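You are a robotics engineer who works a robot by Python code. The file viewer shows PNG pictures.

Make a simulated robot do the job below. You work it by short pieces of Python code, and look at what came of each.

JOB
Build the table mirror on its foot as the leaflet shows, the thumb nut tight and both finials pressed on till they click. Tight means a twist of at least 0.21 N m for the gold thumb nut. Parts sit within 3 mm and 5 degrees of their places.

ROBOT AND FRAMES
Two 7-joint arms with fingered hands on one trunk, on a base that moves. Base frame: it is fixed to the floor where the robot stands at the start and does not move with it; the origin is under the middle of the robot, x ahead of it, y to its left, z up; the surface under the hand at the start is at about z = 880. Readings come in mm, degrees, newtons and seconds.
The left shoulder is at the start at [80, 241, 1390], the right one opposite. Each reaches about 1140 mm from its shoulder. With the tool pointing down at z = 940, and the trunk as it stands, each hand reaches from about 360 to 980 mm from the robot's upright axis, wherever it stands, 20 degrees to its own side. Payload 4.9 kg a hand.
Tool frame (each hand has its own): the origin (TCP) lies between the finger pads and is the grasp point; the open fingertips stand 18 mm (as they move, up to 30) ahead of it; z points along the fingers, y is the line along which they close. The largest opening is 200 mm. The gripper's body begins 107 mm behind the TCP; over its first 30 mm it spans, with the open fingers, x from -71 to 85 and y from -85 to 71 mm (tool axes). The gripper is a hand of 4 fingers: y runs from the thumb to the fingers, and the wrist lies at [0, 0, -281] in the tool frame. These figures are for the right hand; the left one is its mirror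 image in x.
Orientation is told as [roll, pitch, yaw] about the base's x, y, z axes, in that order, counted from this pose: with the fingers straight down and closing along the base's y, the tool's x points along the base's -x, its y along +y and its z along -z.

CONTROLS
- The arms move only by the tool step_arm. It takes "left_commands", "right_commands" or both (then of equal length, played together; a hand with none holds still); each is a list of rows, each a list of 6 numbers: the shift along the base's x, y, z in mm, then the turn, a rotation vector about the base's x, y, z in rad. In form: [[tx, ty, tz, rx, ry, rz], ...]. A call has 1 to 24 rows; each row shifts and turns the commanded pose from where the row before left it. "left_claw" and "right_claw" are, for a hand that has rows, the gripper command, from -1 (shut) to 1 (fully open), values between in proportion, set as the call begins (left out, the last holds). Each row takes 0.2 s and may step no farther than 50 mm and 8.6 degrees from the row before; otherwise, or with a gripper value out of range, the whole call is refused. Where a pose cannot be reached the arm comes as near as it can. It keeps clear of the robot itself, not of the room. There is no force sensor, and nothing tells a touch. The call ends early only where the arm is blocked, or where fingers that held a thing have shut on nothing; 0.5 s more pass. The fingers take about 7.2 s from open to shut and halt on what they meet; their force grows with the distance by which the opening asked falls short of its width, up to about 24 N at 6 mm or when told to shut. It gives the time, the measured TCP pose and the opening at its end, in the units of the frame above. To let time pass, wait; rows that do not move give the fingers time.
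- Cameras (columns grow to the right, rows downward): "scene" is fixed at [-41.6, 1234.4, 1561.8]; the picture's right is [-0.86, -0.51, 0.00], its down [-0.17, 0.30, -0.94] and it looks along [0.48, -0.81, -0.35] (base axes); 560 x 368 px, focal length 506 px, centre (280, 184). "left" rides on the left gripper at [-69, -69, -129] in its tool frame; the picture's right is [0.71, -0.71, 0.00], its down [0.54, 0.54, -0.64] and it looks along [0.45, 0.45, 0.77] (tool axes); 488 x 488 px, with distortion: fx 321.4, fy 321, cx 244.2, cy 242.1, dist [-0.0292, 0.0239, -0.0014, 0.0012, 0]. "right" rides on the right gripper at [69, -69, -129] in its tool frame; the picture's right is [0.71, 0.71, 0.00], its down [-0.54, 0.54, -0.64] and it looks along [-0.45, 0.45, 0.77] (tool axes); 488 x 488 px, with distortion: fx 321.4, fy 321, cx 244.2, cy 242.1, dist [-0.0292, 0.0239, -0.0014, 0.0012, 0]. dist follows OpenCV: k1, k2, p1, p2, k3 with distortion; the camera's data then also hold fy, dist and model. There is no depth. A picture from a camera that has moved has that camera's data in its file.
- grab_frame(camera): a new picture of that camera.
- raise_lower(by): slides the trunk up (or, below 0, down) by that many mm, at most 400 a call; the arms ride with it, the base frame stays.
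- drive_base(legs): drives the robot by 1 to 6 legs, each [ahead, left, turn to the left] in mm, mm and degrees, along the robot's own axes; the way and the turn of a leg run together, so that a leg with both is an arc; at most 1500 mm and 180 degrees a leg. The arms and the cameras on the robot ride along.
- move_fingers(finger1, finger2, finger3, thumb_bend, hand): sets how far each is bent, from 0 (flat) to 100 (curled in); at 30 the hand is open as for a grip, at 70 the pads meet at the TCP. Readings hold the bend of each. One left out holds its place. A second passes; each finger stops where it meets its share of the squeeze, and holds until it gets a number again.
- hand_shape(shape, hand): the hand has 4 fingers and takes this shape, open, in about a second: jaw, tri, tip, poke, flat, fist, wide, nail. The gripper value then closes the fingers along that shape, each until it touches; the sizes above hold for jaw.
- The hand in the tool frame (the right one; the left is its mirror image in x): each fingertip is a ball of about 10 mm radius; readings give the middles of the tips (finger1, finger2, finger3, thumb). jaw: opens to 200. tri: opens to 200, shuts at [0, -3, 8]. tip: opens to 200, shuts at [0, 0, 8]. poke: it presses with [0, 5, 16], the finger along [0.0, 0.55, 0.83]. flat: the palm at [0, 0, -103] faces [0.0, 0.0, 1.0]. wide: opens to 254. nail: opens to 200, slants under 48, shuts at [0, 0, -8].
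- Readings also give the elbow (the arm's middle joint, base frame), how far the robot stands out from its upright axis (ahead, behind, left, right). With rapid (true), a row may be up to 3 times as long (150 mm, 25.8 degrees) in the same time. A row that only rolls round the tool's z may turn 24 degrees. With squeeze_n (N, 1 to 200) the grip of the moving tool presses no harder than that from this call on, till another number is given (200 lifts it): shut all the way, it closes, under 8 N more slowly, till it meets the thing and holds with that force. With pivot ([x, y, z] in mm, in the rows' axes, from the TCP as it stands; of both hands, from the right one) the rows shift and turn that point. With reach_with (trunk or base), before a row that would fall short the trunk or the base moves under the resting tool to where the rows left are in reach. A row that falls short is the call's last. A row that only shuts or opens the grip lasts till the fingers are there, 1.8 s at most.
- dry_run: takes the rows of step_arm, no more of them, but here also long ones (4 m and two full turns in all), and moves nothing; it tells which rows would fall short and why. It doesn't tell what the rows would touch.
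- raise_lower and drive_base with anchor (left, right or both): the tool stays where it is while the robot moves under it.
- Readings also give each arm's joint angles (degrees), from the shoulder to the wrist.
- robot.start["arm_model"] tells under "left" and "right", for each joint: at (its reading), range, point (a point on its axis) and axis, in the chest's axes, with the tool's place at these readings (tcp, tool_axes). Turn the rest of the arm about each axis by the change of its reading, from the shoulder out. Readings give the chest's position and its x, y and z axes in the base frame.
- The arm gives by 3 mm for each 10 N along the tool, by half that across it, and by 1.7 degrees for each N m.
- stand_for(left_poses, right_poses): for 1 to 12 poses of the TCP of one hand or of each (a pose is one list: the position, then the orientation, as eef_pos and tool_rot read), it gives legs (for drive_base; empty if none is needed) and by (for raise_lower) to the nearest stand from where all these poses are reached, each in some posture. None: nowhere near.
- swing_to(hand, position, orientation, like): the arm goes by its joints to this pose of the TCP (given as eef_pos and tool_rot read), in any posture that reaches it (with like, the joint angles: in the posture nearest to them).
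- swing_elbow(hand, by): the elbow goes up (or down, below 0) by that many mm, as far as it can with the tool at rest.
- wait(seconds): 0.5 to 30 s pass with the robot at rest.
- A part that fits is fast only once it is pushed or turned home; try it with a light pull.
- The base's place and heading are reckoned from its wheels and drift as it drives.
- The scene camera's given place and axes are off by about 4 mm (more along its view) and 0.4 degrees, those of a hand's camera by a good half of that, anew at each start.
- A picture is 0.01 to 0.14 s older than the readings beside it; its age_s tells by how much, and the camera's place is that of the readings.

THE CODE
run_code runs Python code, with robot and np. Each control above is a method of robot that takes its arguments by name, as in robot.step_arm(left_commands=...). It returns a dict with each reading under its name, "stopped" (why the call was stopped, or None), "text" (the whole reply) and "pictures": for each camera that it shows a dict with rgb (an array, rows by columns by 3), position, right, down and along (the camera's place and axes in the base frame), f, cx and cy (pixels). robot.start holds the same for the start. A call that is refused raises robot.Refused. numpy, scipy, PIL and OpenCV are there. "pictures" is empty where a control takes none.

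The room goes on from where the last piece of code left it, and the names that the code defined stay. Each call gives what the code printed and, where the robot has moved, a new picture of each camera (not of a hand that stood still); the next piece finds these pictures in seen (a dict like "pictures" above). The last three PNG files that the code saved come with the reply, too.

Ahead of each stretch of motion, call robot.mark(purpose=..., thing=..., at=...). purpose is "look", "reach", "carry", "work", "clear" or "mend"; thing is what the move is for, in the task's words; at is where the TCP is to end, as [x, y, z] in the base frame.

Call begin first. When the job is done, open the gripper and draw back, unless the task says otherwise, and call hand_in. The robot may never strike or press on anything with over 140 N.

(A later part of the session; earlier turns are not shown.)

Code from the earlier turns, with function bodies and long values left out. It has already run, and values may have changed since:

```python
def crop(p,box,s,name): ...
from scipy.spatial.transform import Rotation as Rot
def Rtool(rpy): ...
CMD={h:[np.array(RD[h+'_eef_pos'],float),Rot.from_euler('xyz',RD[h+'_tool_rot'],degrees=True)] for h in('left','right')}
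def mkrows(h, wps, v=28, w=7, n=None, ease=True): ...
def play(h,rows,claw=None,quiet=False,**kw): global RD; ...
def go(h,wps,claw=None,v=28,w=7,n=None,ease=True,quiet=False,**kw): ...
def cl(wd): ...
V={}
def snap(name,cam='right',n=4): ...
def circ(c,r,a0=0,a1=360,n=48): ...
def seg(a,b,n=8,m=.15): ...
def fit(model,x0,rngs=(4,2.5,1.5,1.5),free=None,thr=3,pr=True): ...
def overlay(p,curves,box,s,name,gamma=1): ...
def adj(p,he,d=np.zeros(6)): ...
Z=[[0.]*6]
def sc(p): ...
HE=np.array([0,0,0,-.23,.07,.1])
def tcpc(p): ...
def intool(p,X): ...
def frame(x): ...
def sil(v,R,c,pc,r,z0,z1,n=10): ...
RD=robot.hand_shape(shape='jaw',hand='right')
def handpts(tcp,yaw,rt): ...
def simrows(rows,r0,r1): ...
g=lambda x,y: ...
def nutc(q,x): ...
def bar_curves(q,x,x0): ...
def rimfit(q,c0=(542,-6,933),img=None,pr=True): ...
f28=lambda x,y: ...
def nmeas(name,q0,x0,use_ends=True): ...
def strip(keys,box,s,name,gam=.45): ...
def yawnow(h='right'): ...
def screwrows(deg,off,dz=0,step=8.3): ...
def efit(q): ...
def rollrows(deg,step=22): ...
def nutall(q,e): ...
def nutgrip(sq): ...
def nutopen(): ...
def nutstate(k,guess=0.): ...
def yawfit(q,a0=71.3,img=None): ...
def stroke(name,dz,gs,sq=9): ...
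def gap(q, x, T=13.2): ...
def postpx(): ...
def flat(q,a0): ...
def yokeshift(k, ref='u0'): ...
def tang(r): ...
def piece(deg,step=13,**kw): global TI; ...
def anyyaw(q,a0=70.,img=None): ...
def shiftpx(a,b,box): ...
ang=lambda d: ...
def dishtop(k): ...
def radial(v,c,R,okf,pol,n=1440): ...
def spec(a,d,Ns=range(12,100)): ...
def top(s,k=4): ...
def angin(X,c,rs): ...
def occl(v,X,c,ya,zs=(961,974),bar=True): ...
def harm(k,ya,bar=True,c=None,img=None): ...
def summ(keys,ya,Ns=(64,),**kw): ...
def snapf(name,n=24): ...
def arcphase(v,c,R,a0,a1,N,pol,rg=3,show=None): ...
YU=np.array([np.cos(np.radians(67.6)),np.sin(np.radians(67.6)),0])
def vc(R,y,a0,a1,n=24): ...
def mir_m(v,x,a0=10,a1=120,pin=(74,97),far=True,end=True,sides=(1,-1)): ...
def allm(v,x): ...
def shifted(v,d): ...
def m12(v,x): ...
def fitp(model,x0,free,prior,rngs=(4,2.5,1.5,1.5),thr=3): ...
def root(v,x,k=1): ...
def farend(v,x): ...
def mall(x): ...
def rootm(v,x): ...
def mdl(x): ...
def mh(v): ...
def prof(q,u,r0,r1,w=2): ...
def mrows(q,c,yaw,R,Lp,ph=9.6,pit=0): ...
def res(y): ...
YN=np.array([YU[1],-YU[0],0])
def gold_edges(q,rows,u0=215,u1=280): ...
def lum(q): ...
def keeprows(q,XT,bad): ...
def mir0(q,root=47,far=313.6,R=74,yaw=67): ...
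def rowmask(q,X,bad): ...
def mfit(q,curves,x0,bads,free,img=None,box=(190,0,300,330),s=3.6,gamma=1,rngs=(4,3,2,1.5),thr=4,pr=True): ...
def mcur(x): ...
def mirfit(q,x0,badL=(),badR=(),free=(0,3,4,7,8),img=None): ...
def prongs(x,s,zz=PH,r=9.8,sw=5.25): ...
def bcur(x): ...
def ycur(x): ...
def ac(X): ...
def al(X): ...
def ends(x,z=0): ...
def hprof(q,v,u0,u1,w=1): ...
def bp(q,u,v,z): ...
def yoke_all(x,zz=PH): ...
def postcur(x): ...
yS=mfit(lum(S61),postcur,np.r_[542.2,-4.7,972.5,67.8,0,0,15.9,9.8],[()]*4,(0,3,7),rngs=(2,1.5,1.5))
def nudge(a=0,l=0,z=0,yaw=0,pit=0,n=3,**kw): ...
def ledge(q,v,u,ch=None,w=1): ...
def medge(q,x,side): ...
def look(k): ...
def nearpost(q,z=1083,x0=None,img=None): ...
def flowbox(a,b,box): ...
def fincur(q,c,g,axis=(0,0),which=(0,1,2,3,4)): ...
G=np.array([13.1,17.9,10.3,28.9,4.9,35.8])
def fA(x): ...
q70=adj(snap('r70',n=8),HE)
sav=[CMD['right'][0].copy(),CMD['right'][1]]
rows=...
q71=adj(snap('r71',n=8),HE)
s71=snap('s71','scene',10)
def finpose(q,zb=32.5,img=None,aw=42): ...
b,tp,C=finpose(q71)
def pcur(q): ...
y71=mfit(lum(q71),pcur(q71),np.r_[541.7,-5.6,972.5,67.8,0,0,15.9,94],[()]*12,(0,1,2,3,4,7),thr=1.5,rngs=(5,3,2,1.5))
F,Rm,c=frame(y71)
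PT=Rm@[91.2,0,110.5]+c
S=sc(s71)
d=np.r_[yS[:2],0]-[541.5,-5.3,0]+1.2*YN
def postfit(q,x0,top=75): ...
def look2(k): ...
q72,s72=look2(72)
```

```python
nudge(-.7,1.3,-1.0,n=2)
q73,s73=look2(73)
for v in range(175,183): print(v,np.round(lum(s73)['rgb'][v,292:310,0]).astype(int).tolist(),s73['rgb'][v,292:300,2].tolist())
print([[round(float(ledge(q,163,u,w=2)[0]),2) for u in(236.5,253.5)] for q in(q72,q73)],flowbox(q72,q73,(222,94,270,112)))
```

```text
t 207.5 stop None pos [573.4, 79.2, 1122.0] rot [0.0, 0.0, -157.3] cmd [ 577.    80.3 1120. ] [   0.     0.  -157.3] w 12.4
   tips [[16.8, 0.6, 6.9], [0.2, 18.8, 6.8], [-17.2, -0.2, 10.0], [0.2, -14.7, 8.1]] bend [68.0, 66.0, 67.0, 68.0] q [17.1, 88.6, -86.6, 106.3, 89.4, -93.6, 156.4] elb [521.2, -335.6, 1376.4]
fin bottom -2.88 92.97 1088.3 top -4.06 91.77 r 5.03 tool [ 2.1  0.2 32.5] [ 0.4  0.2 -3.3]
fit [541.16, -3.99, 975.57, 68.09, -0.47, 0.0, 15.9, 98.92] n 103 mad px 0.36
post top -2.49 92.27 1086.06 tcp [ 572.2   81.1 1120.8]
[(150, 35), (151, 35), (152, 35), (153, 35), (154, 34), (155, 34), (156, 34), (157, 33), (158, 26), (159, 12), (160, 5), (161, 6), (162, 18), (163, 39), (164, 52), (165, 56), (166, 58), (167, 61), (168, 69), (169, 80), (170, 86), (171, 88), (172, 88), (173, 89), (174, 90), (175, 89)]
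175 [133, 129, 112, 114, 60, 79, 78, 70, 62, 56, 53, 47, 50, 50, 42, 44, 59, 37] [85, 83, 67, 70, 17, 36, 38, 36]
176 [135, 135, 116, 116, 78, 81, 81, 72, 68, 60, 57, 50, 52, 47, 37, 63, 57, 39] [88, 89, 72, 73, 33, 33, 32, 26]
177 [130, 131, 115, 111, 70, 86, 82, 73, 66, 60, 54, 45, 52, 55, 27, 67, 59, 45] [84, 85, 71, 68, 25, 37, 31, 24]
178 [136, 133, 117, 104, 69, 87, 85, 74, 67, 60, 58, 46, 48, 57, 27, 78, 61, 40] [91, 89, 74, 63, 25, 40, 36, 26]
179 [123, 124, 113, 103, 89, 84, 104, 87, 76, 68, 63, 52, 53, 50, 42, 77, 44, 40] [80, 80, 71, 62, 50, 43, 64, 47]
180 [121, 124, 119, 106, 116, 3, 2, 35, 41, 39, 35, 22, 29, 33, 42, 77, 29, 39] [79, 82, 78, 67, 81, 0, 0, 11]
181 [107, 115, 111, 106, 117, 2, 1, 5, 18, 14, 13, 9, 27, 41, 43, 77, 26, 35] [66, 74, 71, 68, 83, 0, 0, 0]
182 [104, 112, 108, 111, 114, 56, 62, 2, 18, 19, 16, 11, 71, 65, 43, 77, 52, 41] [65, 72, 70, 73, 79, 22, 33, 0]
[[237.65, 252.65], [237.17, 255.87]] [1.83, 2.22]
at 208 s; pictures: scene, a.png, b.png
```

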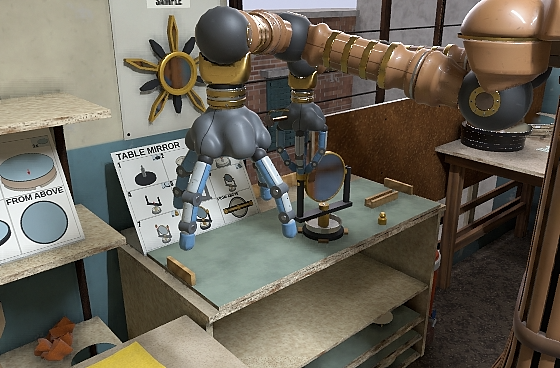

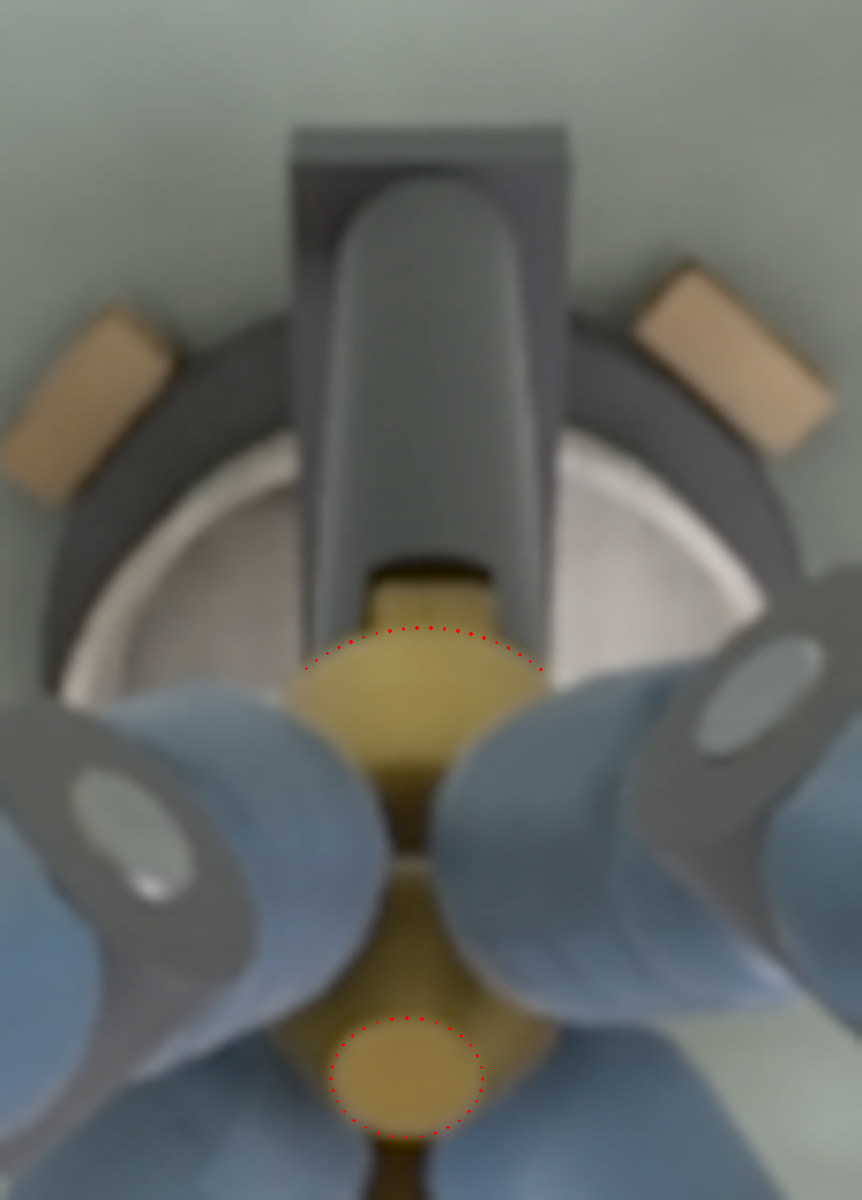

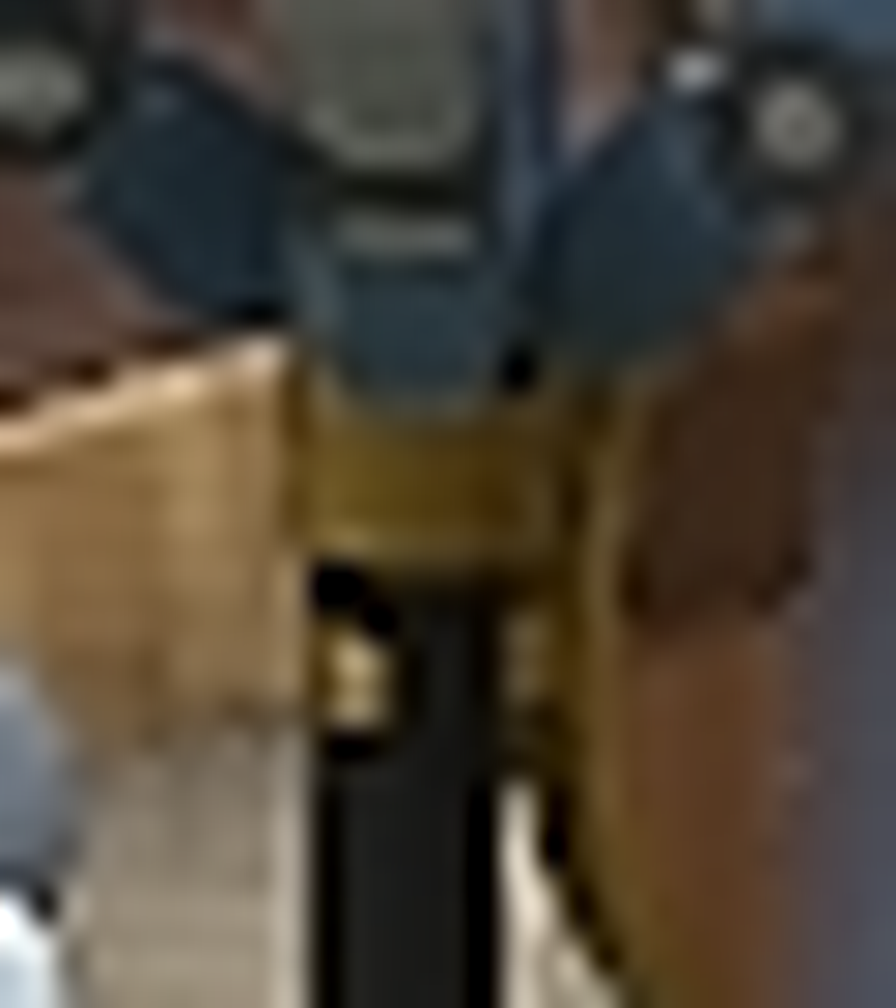

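```python
nudge(.3,.3,-4.5,n=4)
q74,s74=look2(74)
for v in range(175,185): print(v,np.round(lum(s74)['rgb'][v,292:310,0]).astype(int).tolist(),s74['rgb'][v,292:300,2].tolist())
print(flowbox(q73,q74,(222,94,270,112)),flowbox(q73,q74,(230,360,290,390)),flowbox(s73,s74,(300,150,322,166)))
```

```text
t 208.5 stop None pos [574.0, 79.3, 1116.5] rot [0.0, 0.1, -157.3] cmd [ 577.4   80.4 1115.5] [   0.     0.  -157.3] w 12.4
   tips [[16.8, 0.6, 6.9], [0.2, 18.8, 6.8], [-17.2, -0.2, 10.0], [0.2, -14.7, 8.1]] bend [68.0, 66.0, 67.0, 68.0] q [17.2, 88.2, -86.9, 106.3, 88.9, -93.4, 156.3] elb [517.6, -332.5, 1375.1]
fin bottom 0.82 93.99 1084.2 top -1.97 91.64 r 5.03 tool [ 4.   0.2 32.5] [ 0.4 -0.1 -3.3]
fit [542.55, -3.89, 976.49, 68.02, -0.39, 0.0, 15.9, 98.92] n 101 mad px 0.31
post top -0.99 92.9 1086.98 tcp [ 574.2   79.9 1116.7]
[(150, 36), (151, 36), (152, 36), (153, 36), (154, 35), (155, 35), (156, 35), (157, 35), (158, 35), (159, 35), (160, 34), (161, 26), (162, 12), (163, 5), (164, 5), (165, 17), (166, 37), (167, 51), (168, 61), (169, 76), (170, 85), (171, 88), (172, 88), (173, 89), (174, 89), (175, 89)]
175 [132, 131, 114, 118, 52, 77, 57, 48, 46, 48, 51, 40, 35, 57, 35, 45, 62, 38] [86, 85, 71, 78, 19, 53, 44, 43]
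176 [135, 136, 118, 118, 59, 68, 72, 67, 71, 69, 67, 49, 46, 59, 29, 59, 54, 38] [88, 89, 73, 77, 20, 33, 43, 43]
177 [130, 132, 116, 117, 71, 74, 70, 66, 69, 69, 61, 50, 47, 56, 26, 63, 65, 38] [84, 86, 73, 77, 30, 32, 29, 27]
178 [136, 133, 117, 105, 74, 74, 71, 70, 74, 73, 63, 52, 48, 49, 33, 71, 58, 39] [92, 89, 75, 65, 33, 29, 26, 24]
179 [124, 124, 113, 98, 75, 76, 76, 69, 68, 70, 61, 53, 49, 44, 32, 71, 42, 40] [80, 81, 72, 59, 34, 31, 30, 22]
180 [121, 124, 118, 110, 84, 78, 80, 74, 73, 71, 64, 60, 52, 28, 35, 73, 31, 39] [79, 82, 78, 71, 45, 36, 36, 30]
181 [108, 116, 111, 106, 106, 18, 59, 75, 78, 73, 65, 47, 29, 28, 36, 74, 31, 33] [68, 76, 72, 68, 68, 0, 21, 40]
182 [104, 111, 108, 108, 110, 43, 44, 1, 9, 11, 9, 8, 64, 59, 39, 73, 48, 42] [65, 73, 70, 71, 73, 6, 7, 0]
183 [109, 115, 112, 115, 116, 62, 149, 89, 12, 21, 17, 9, 64, 58, 49, 71, 59, 62] [71, 77, 75, 78, 79, 22, 109, 60]
184 [101, 102, 99, 109, 115, 50, 125, 79, 10, 21, 18, 12, 70, 53, 50, 71, 63, 74] [66, 67, 64, 76, 82, 12, 84, 49]
[-1.11, 1.32] [-1.01, 2.94] [-0.18, 1.42]
at 209 s; pictures: scene, right, a.png, b.png
```

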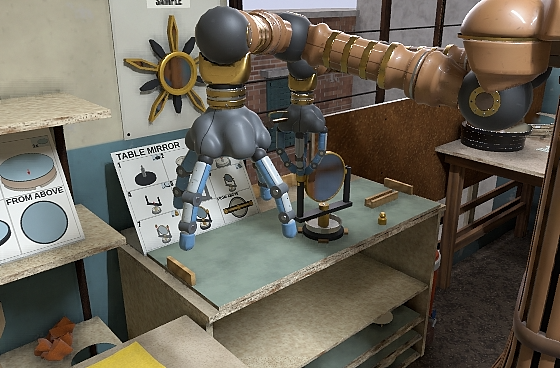

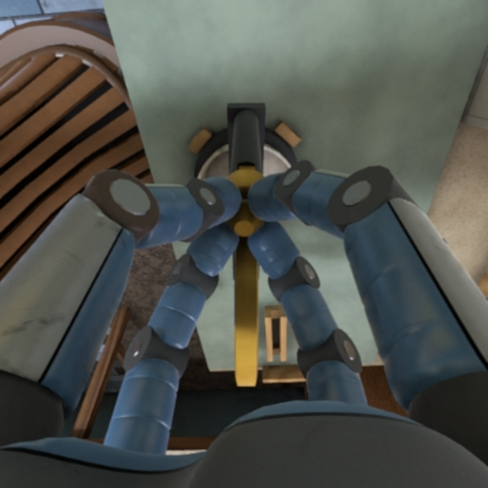

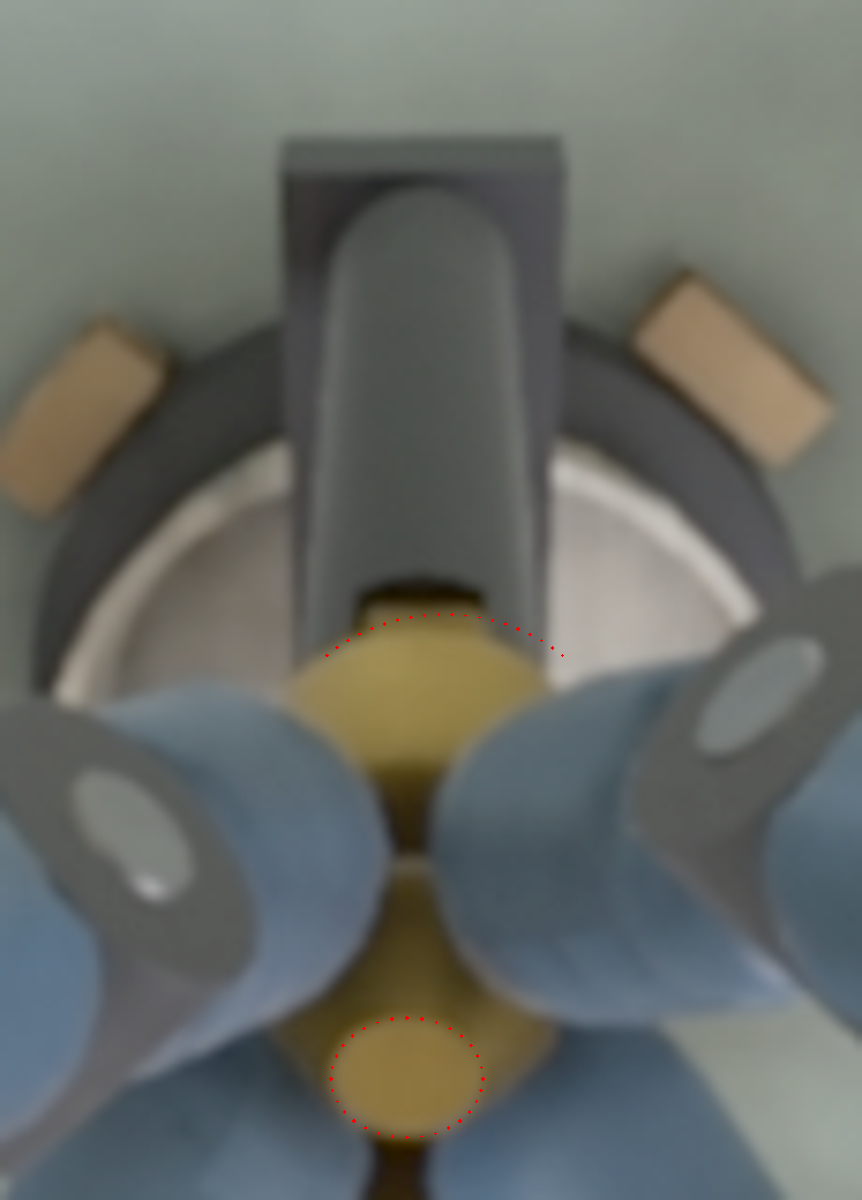

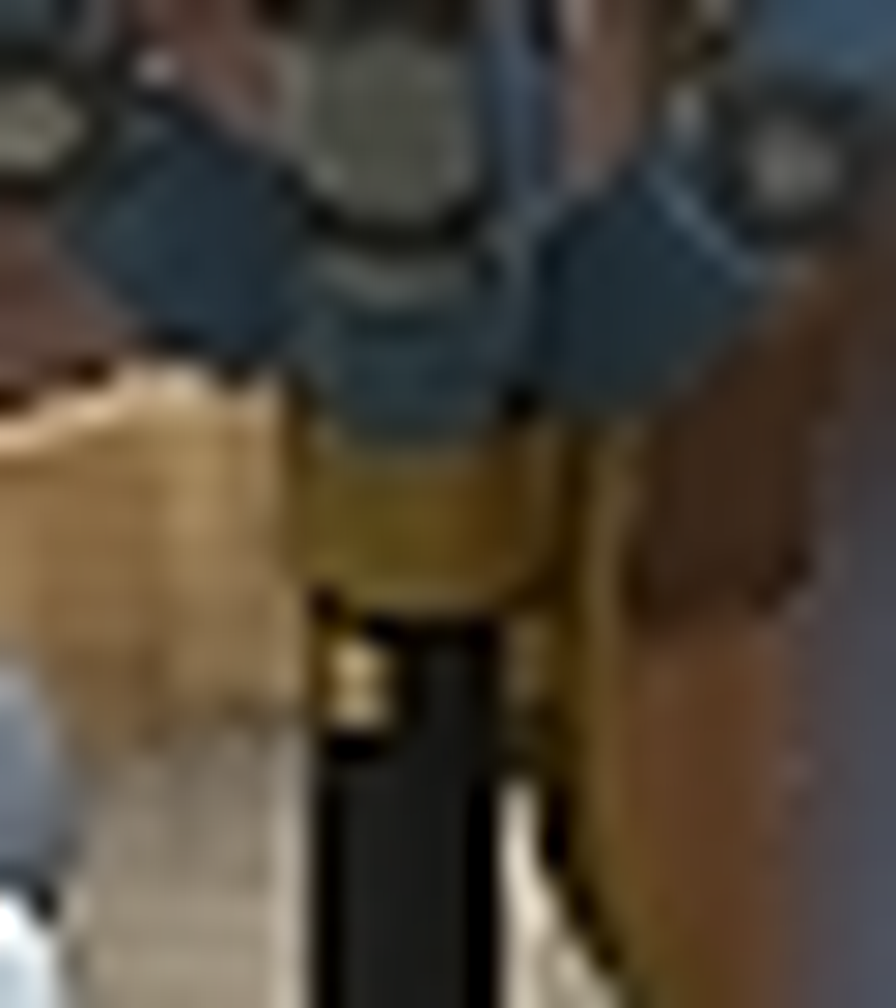

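```python
robot.mark(purpose="work",thing="first finial",at=[574,79,1112])
def vedge(q,u,v,w=3,ch=None):
    a=(lum(q)['rgb'][...,0] if ch is None else q['rgb'].astype(float)@ch)[:,u-w:u+w+1].mean(1)
    g=np.abs(np.gradient(a));v=int(v)-7+np.argmax(g[int(v)-7:int(v)+8]);v=float(v)
    for _ in range(4):
        s=np.linspace(-2.2,2.2,45);p=np.interp(v+s,np.arange(len(a)),a);l,r=p[:3].mean(),p[-3:].mean();v=v+np.clip((.5-((p-l)/(r-l+1e-9)).mean())*4.4,-.8,.8)
    return round(float(v),2)
def look3(k,q0,s0,mv=390):
    q=adj(snap('r%d'%k,n=8),HE);s=snap('s%d'%k,'scene',10)
    overlay(q,[],(190,85,305,245),7.5,'a.png',.6);crop(s,(286,160,318,196),28,'b.png')
    a=lum(q)['rgb'][156:176,243:250,0].mean(1);print([(156+i,int(round(x))) for i,x in enumerate(a)])
    print('cmd dz',round(CMD['right'][0][2]-q0['cmd'][0][2],2),'bar',flowbox(q0,q,(222,94,270,112)),'cleat',flowbox(q0,q,(275,118,302,140)),'mirror far',vedge(q0,246,386),vedge(q,246,mv),'fintop',flowbox(q0,q,(234,218,256,238)))
    print('scene: fingers',flowbox(s0,s,(282,146,304,168)),'palm',flowbox(s0,s,(284,98,330,126)),'yoke far',flowbox(s0,s,(338,162,356,206)),'bar near',flowbox(s0,s,(297,205,318,224)))
    return q,s
nudge(0,0,-6,n=5)
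q75,s75=look3(75,q74,s74)
```

```text
t 210.0 stop None pos [575.4, 78.7, 1110.2] rot [0.0, 0.1, -157.3] cmd [ 577.4   80.4 1109.5] [   0.     0.  -157.3] w 13.6
   tips [[16.8, 0.6, 6.9], [0.1, 17.7, 7.8], [-15.5, -0.2, 7.9], [0.2, -13.9, 7.7]] bend [68.0, 67.0, 67.0, 68.0] q [17.1, 87.8, -87.3, 106.1, 88.3, -93.2, 156.2] elb [518.0, -333.5, 1371.9]
[(156, 34), (157, 34), (158, 34), (159, 34), (160, 34), (161, 34), (162, 33), (163, 33), (164, 33), (165, 33), (166, 30), (167, 18), (168, 7), (169, 22), (170, 57), (171, 83), (172, 89), (173, 88), (174, 88), (175, 88)]
cmd dz -6.0 bar [-0.26, 3.15] cleat [-0.41, 2.59] mirror far 385.95 394.31 fintop [1.04, 0.7]
scene: fingers [-0.55, 1.82] palm [-0.6, 2.03] yoke far [0.07, 0.06] bar near [-0.09, -0.01]
at 210 s; pictures: scene, right, a.png, b.png
```

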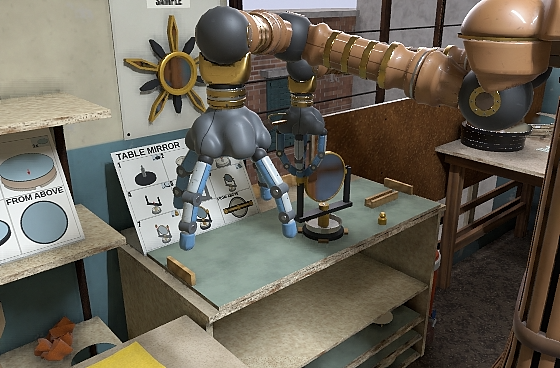

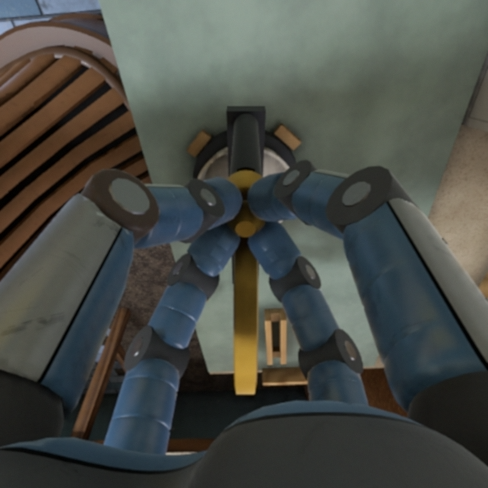

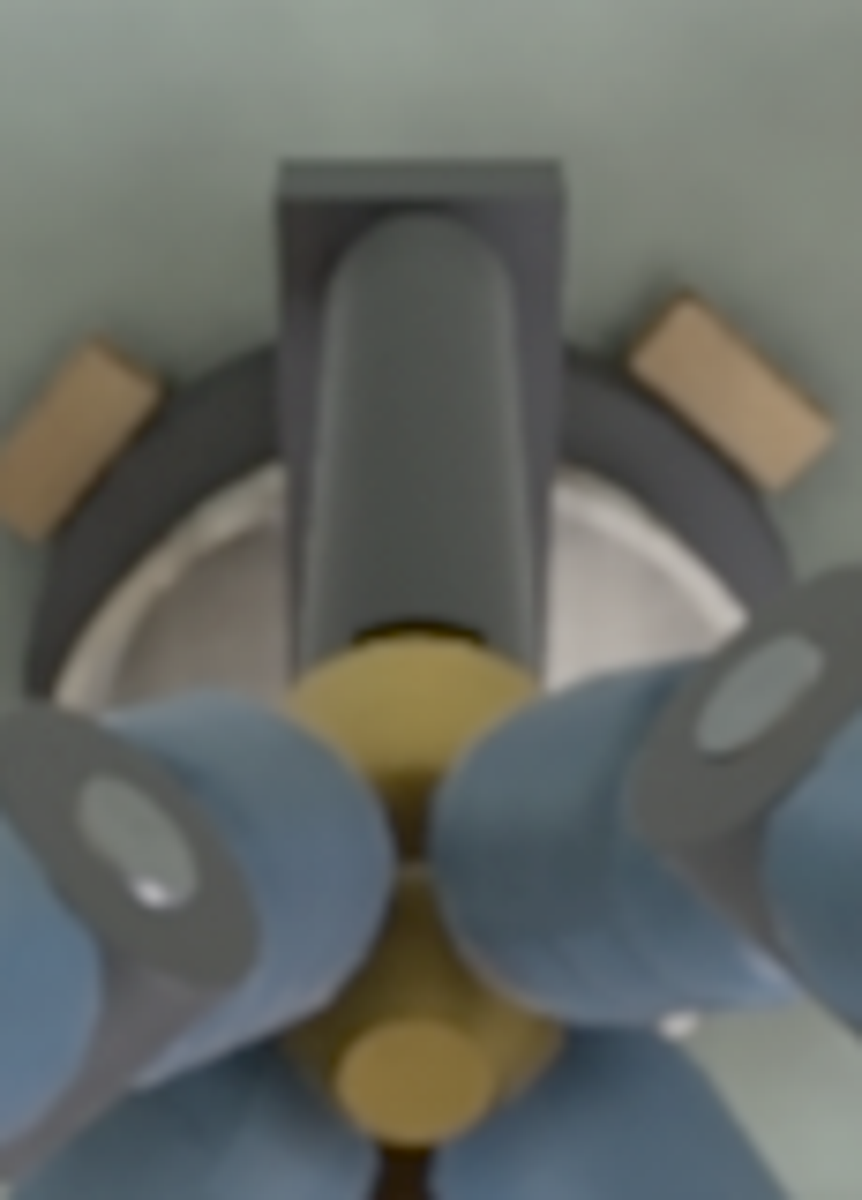

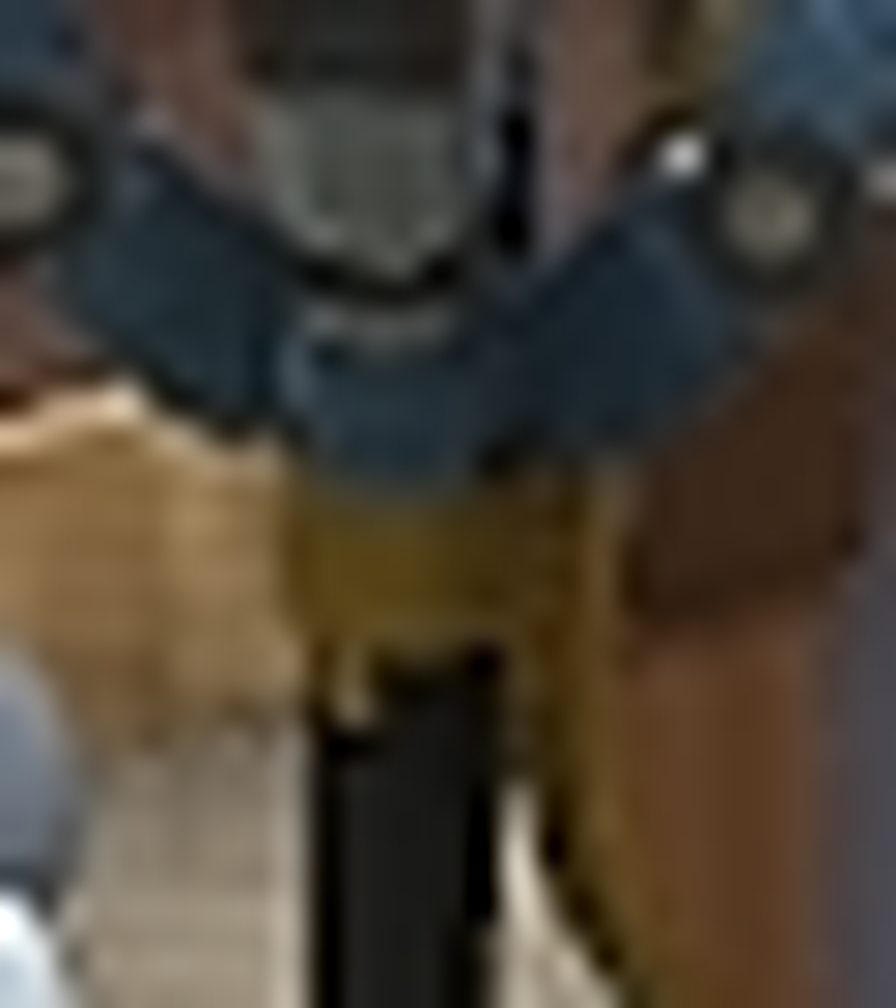

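```python
nudge(0,-.3,-5,n=5)
q76,s76=look3(76,q75,s75,395)
```

```text
t 211.1 stop None pos [574.9, 79.7, 1110.7] rot [0.0, 0.0, -157.3] cmd [ 577.3   80.1 1104.5] [   0.     0.  -157.3] w 13.5
   tips [[16.8, 0.6, 6.9], [-0.3, 19.6, 8.2], [-15.5, -0.2, 7.9], [0.2, -13.9, 7.7]] bend [68.0, 67.0, 68.0, 68.0] q [17.1, 87.7, -87.3, 106.0, 88.2, -93.2, 156.1] elb [517.8, -333.2, 1370.1]
[(156, 35), (157, 35), (158, 35), (159, 35), (160, 34), (161, 34), (162, 34), (163, 34), (164, 33), (165, 34), (166, 33), (167, 28), (168, 14), (169, 8), (170, 36), (171, 72), (172, 90), (173, 92), (174, 92), (175, 91)]
cmd dz -5.0 bar [-0.19, 0.78] cleat [-0.06, 0.61] mirror far 394.3 395.55 fintop [-0.03, 1.0]
scene: fingers [-0.02, 0.06] palm [-0.23, 0.36] yoke far [-0.0, 0.02] bar near [-0.0, 0.01]
at 211 s; pictures: scene, a.png, b.png
```

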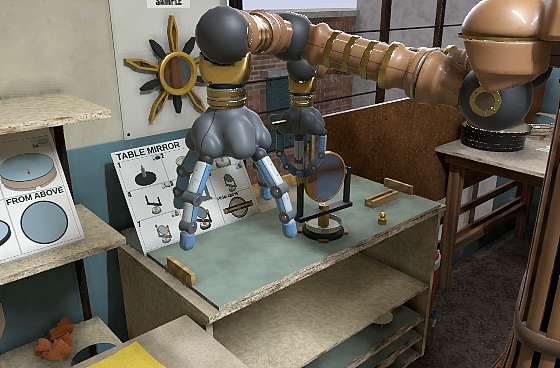

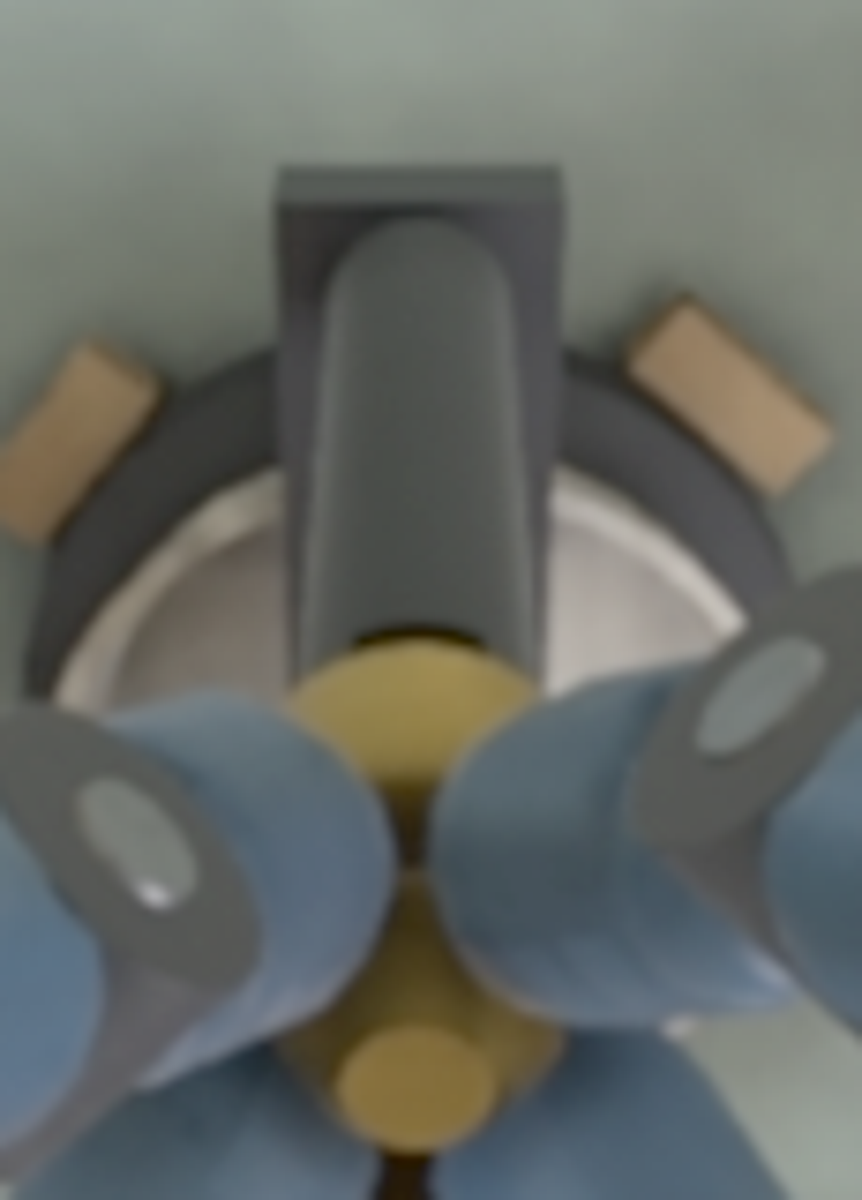

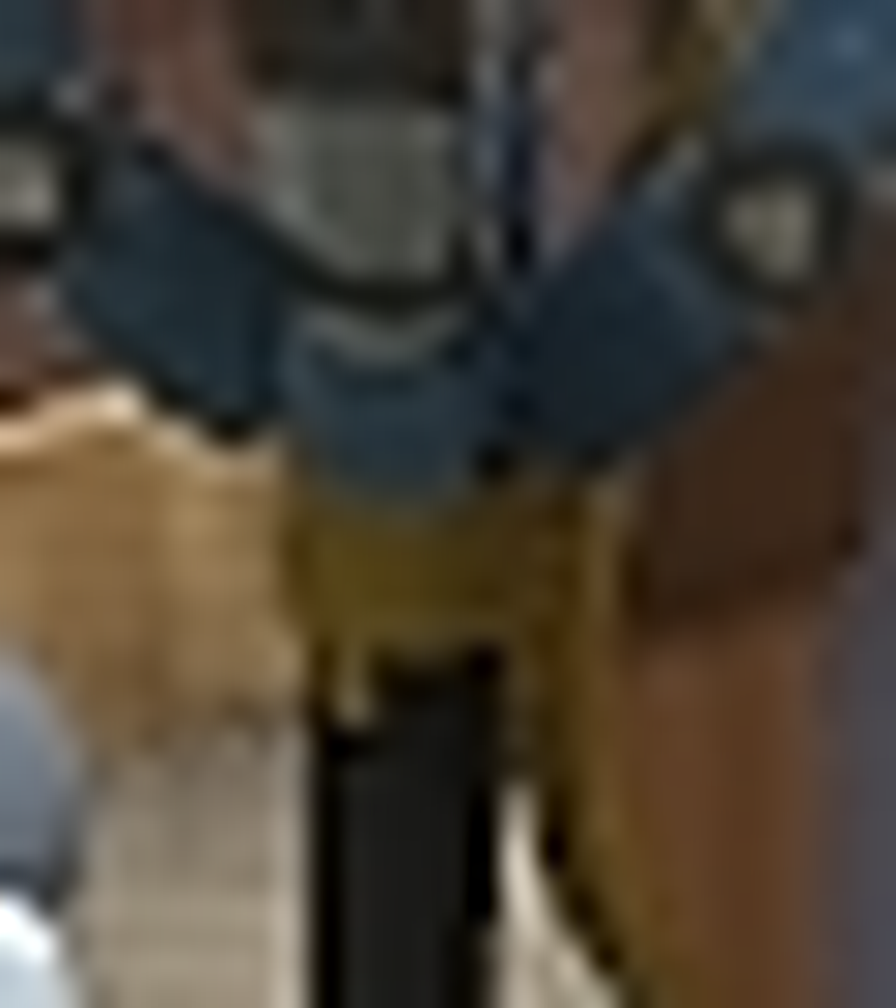

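```python
nudge(0,-.3,9.0,n=5)
q77,s77=look3(77,q76,s76,392)
```

```text
t 212.3 stop None pos [575.0, 79.2, 1110.5] rot [0.0, -0.1, -157.3] cmd [ 577.1   79.9 1113.5] [   0.     0.  -157.3] w 13.0
   tips [[16.8, 0.6, 6.9], [-0.4, 17.9, 8.8], [-15.5, -0.2, 7.9], [-0.3, -14.9, 8.2]] bend [68.0, 67.0, 67.0, 68.0] q [17.3, 88.0, -87.6, 106.3, 88.5, -92.8, 156.3] elb [518.3, -333.5, 1376.0]
[(156, 36), (157, 36), (158, 36), (159, 36), (160, 36), (161, 35), (162, 35), (163, 35), (164, 35), (165, 33), (166, 25), (167, 10), (168, 14), (169, 48), (170, 79), (171, 91), (172, 92), (173, 92), (174, 92), (175, 91)]
cmd dz 9.0 bar [0.27, -1.16] cleat [0.27, -0.9] mirror far 391.07 393.47 fintop [-0.05, -1.71]
scene: fingers [0.1, -0.18] palm [0.22, -0.31] yoke far [0.01, 0.0] bar near [-0.0, -0.01]
at 212 s; pictures: scene, a.png, b.png
```

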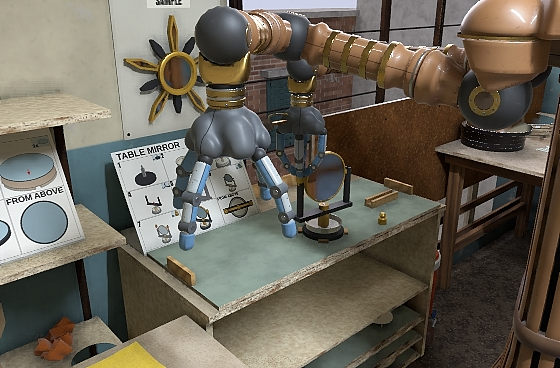

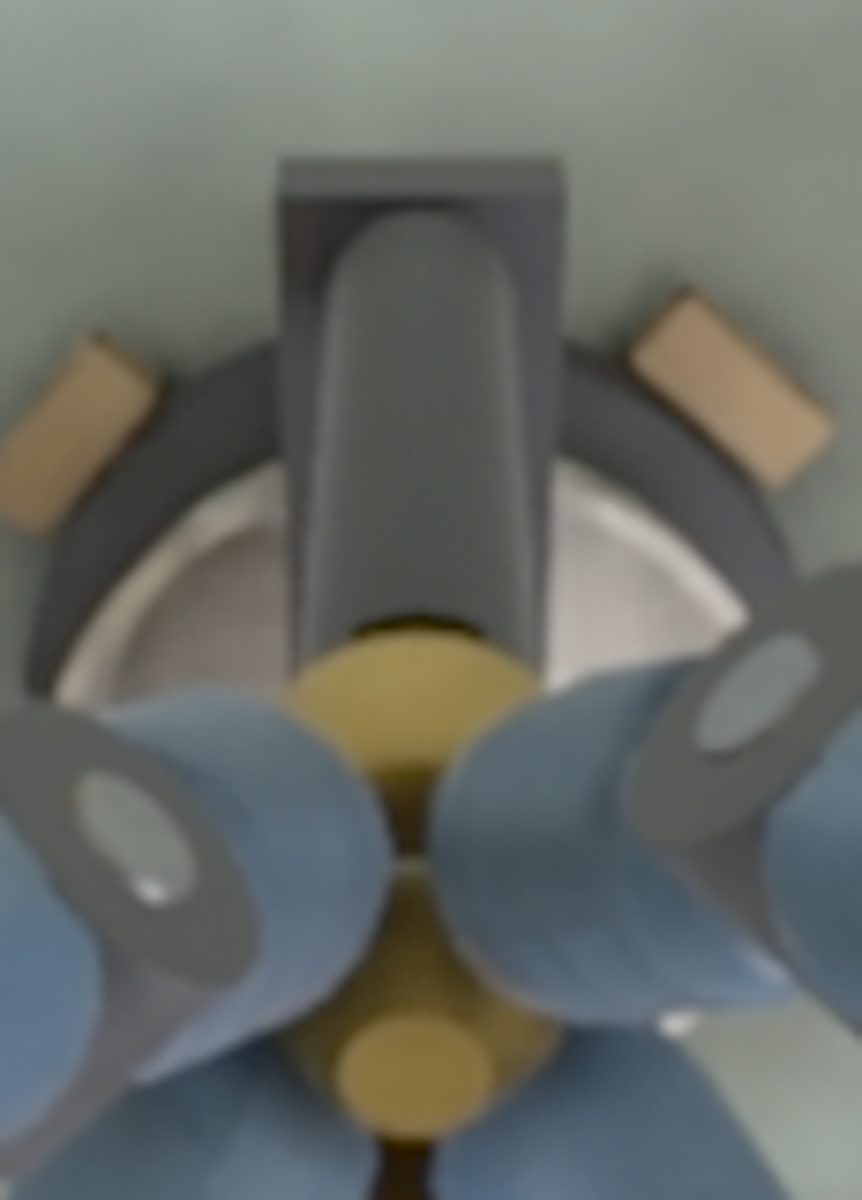

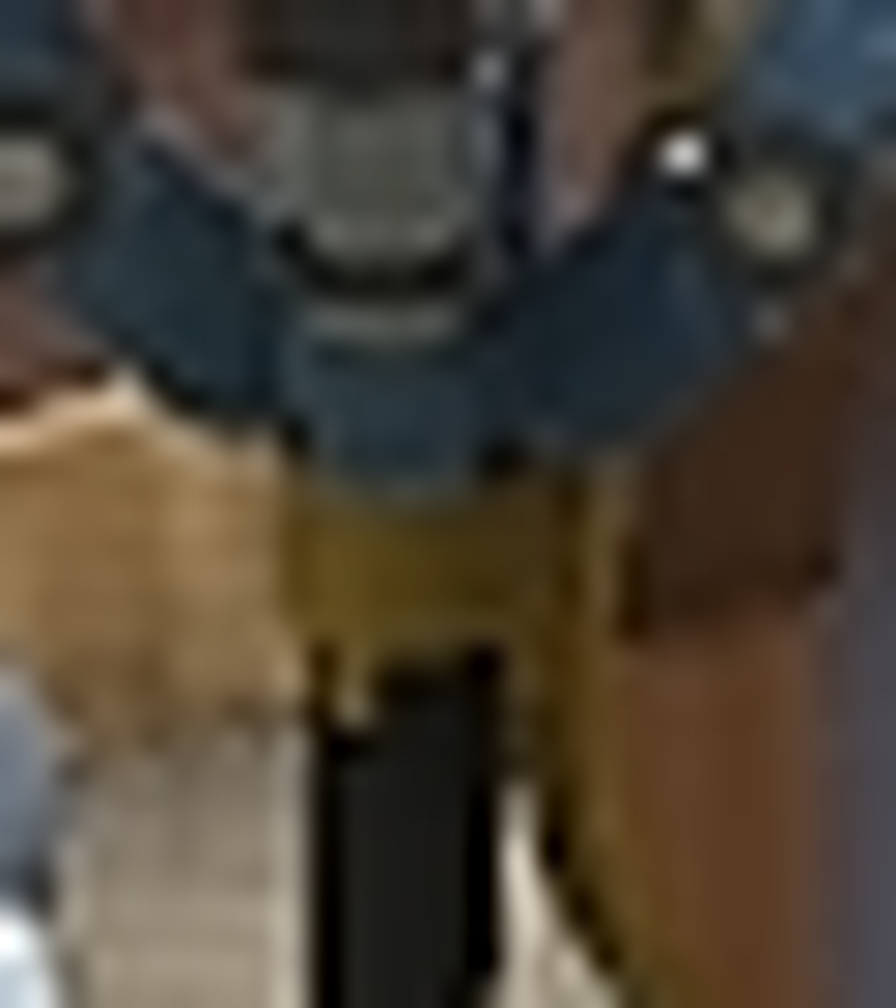

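```python
prev=None;up=[];dn=[]
for k,v in V.items():
    if not(k.startswith('r') and v.get('cam')=='right' and 'cmd' in v): continue
    z=v['cmd'][0][2];e=(v['tcp'][2]+tcpc(adj(v,HE))[2])/2-z
    if prev is not None and abs(z-prev)>3: (up if z>prev else dn).append((k,round(z-prev),round(float(e),1)))
    prev=z
print('up',up);print('down',dn);print(np.median([u[2] for u in up]),np.median([u[2] for u in dn]))
```

```text
up [('r6', 126, 0.3), ('r11', 150, -0.5), ('r15', 104, 0.0), ('r20', 121, -0.3), ('r23', 42, -0.2), ('r26', 12, -0.5), ('r27', 94, 2.6), ('r32', 46, 0.3), ('r37', 26, -0.2), ('r38', 80, 0.7), ('r53', 131, 0.1), ('r59', 50, 0.1), ('r60', 78, 0.2), ('r67', 76, 1.1), ('r71', 210, -1.5), ('r77', 9, -2.4)]
down [('r1', -43, 1.6), ('r2', -31, 0.9), ('r3', -150, 1.0), ('r4', -48, 2.2), ('r7', -48, 0.8), ('r8', -8, 1.7), ('r9', -50, 2.3), ('r12', -5, -0.6), ('r13', -146, -0.3), ('r16', -27, -0.0), ('r17', -8, 0.1), ('r18', -46, 2.4), ('r21', -62, -0.4), ('r24', -12, 2.0), ('r25', -30, 1.7), ('r28', -12, 0.4), ('r29', -18, 1.7), ('r30', -12, 2.6), ('r33', -162, 0.5), ('r34', -43, 1.1), ('r35', -3, 0.9), ('r39', -12, -0.3), ('r40', -4, 0.1), ('r44', -4, 2.8), ('r55', -42, -1.6), ('r57', -66, 0.4), ('r62', -6, 0.0), ('r63', -6, -1.1), ('r64', -4, 0.9), ('r65', -11, 0.5), ('r66', -5, 5.5), ('r68', -207, 1.6), ('r69', -46, 0.6), ('r72', -18, 1.1), ('r74', -4, 1.1), ('r75', -6, 1.1), ('r76', -5, 6.2)]
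0.05 0.9
at 212 s; pictures: none, as the robot has not moved
```

```python
robot.mark(purpose="clear",thing="first finial",at=[574,79,1150])
play('right',[[0,0,-2.5,0,0,0]]+Z+Z+Z,claw=cl(40))
assert RD['right_width']>34
def clear_all(tcp,yaw,rt,fins=(1,)):
    X,r=handpts(np.array(tcp,float)-[3,0,0],yaw,rt);d=X-[541.5,-5.3,0];a=d@YN+1;l=d@YU;z=X[:,2]
    m=np.hypot(np.maximum(np.hypot(l,z-1071.5)-75,0),np.maximum(abs(a)-7,0))
    for s in(1,-1):
        top,rr=(1113,13.5) if s in fins else (1084,10)
        m=np.minimum(m,np.hypot(np.maximum(np.hypot(l-91.2*s,a)-rr,0),np.maximum(np.maximum(z-top,963-z),0)))
    m=np.minimum(m,np.sqrt(np.maximum(abs(l)-103.5,0)**2+np.maximum(abs(a)-16,0)**2+np.maximum(abs(z-966)-7,0)**2))
    return (m-r).min()
def sim2(rows,rt,fins=(1,)):
    p,R=CMD['right'][0].copy(),CMD['right'][1];out=[]
    for x in rows:
        p=p+x[:3];R=Rot.from_rotvec(x[3:])*R;out.append((int(clear_all(p,R.as_euler('xyz',degrees=True)[2],rt,fins)),int(np.linalg.norm(p+[0,0,281]-RD['left_elbow']))))
    return out
p=CMD['right'][0].copy()
go('right',[([p[0],p[1],1150],-157.3)],v=14)
q78=adj(snap('r78',n=8),HE);s78=snap('s78','scene',10);overlay(q78,[],(170,60,320,260),6,'a.png',.65);crop(s78,(285,135,365,230),12,'b.png')
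rows=mkrows('right',[([558,56,1178],-150),([480,-42,1178],-115),([428,-128,1132],-85),([412,-151,1065],-67.4),([411.5,-151.5,975],-67.4)],v=26)
d=robot.dry_run(right_commands=rows);print(d['text'][:60],len(rows),sim2(rows,30),RD['stands out'])
```

```text
t 213.5 stop None pos [574.2, 79.4, 1111.1] rot [0.0, -0.1, -157.3] cmd [ 577.1   79.9 1111. ] [   0.     0.  -157.3] w 41.7
   tips [[31.2, -0.4, 7.3], [0.0, 29.7, 8.0], [-29.1, -0.3, 8.3], [-0.7, -29.5, 8.0]] bend [61.0, 62.0, 62.0, 62.0] q [17.3, 87.9, -87.6, 106.4, 88.4, -92.8, 156.4] elb [516.2, -334.5, 1375.9]
t 214.8 stop None pos [576.4, 80.0, 1149.7] rot [0.0, -0.1, -157.3] cmd [ 577.1   79.9 1150. ] [   0.     0.  -157.3] w 41.5
   tips [[30.3, -0.2, 6.8], [0.0, 29.7, 8.0], [-30.7, 0.0, 7.5], [-0.2, -29.8, 8.3]] bend [62.0, 62.0, 62.0, 62.0] q [17.1, 90.4, -84.9, 105.9, 91.5, -94.7, 156.2] elb [519.7, -331.1, 1397.1]
every row is in reach
right fingertips at the last pose, as  20 [(15, 165), (17, 170), (18, 182), (12, 198), (11, 216), (14, 235), (20, 254), (29, 275), (32, 296), (40, 318), (48, 340), (50, 363), (48, 380), (39, 394), (36, 409), (29, 420), (25, 430), (25, 440), (25, 449), (25, 453)] [656.0, 300.0, 747.0, 395.0]
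at 215 s; pictures: scene, right, a.png, b.png
```

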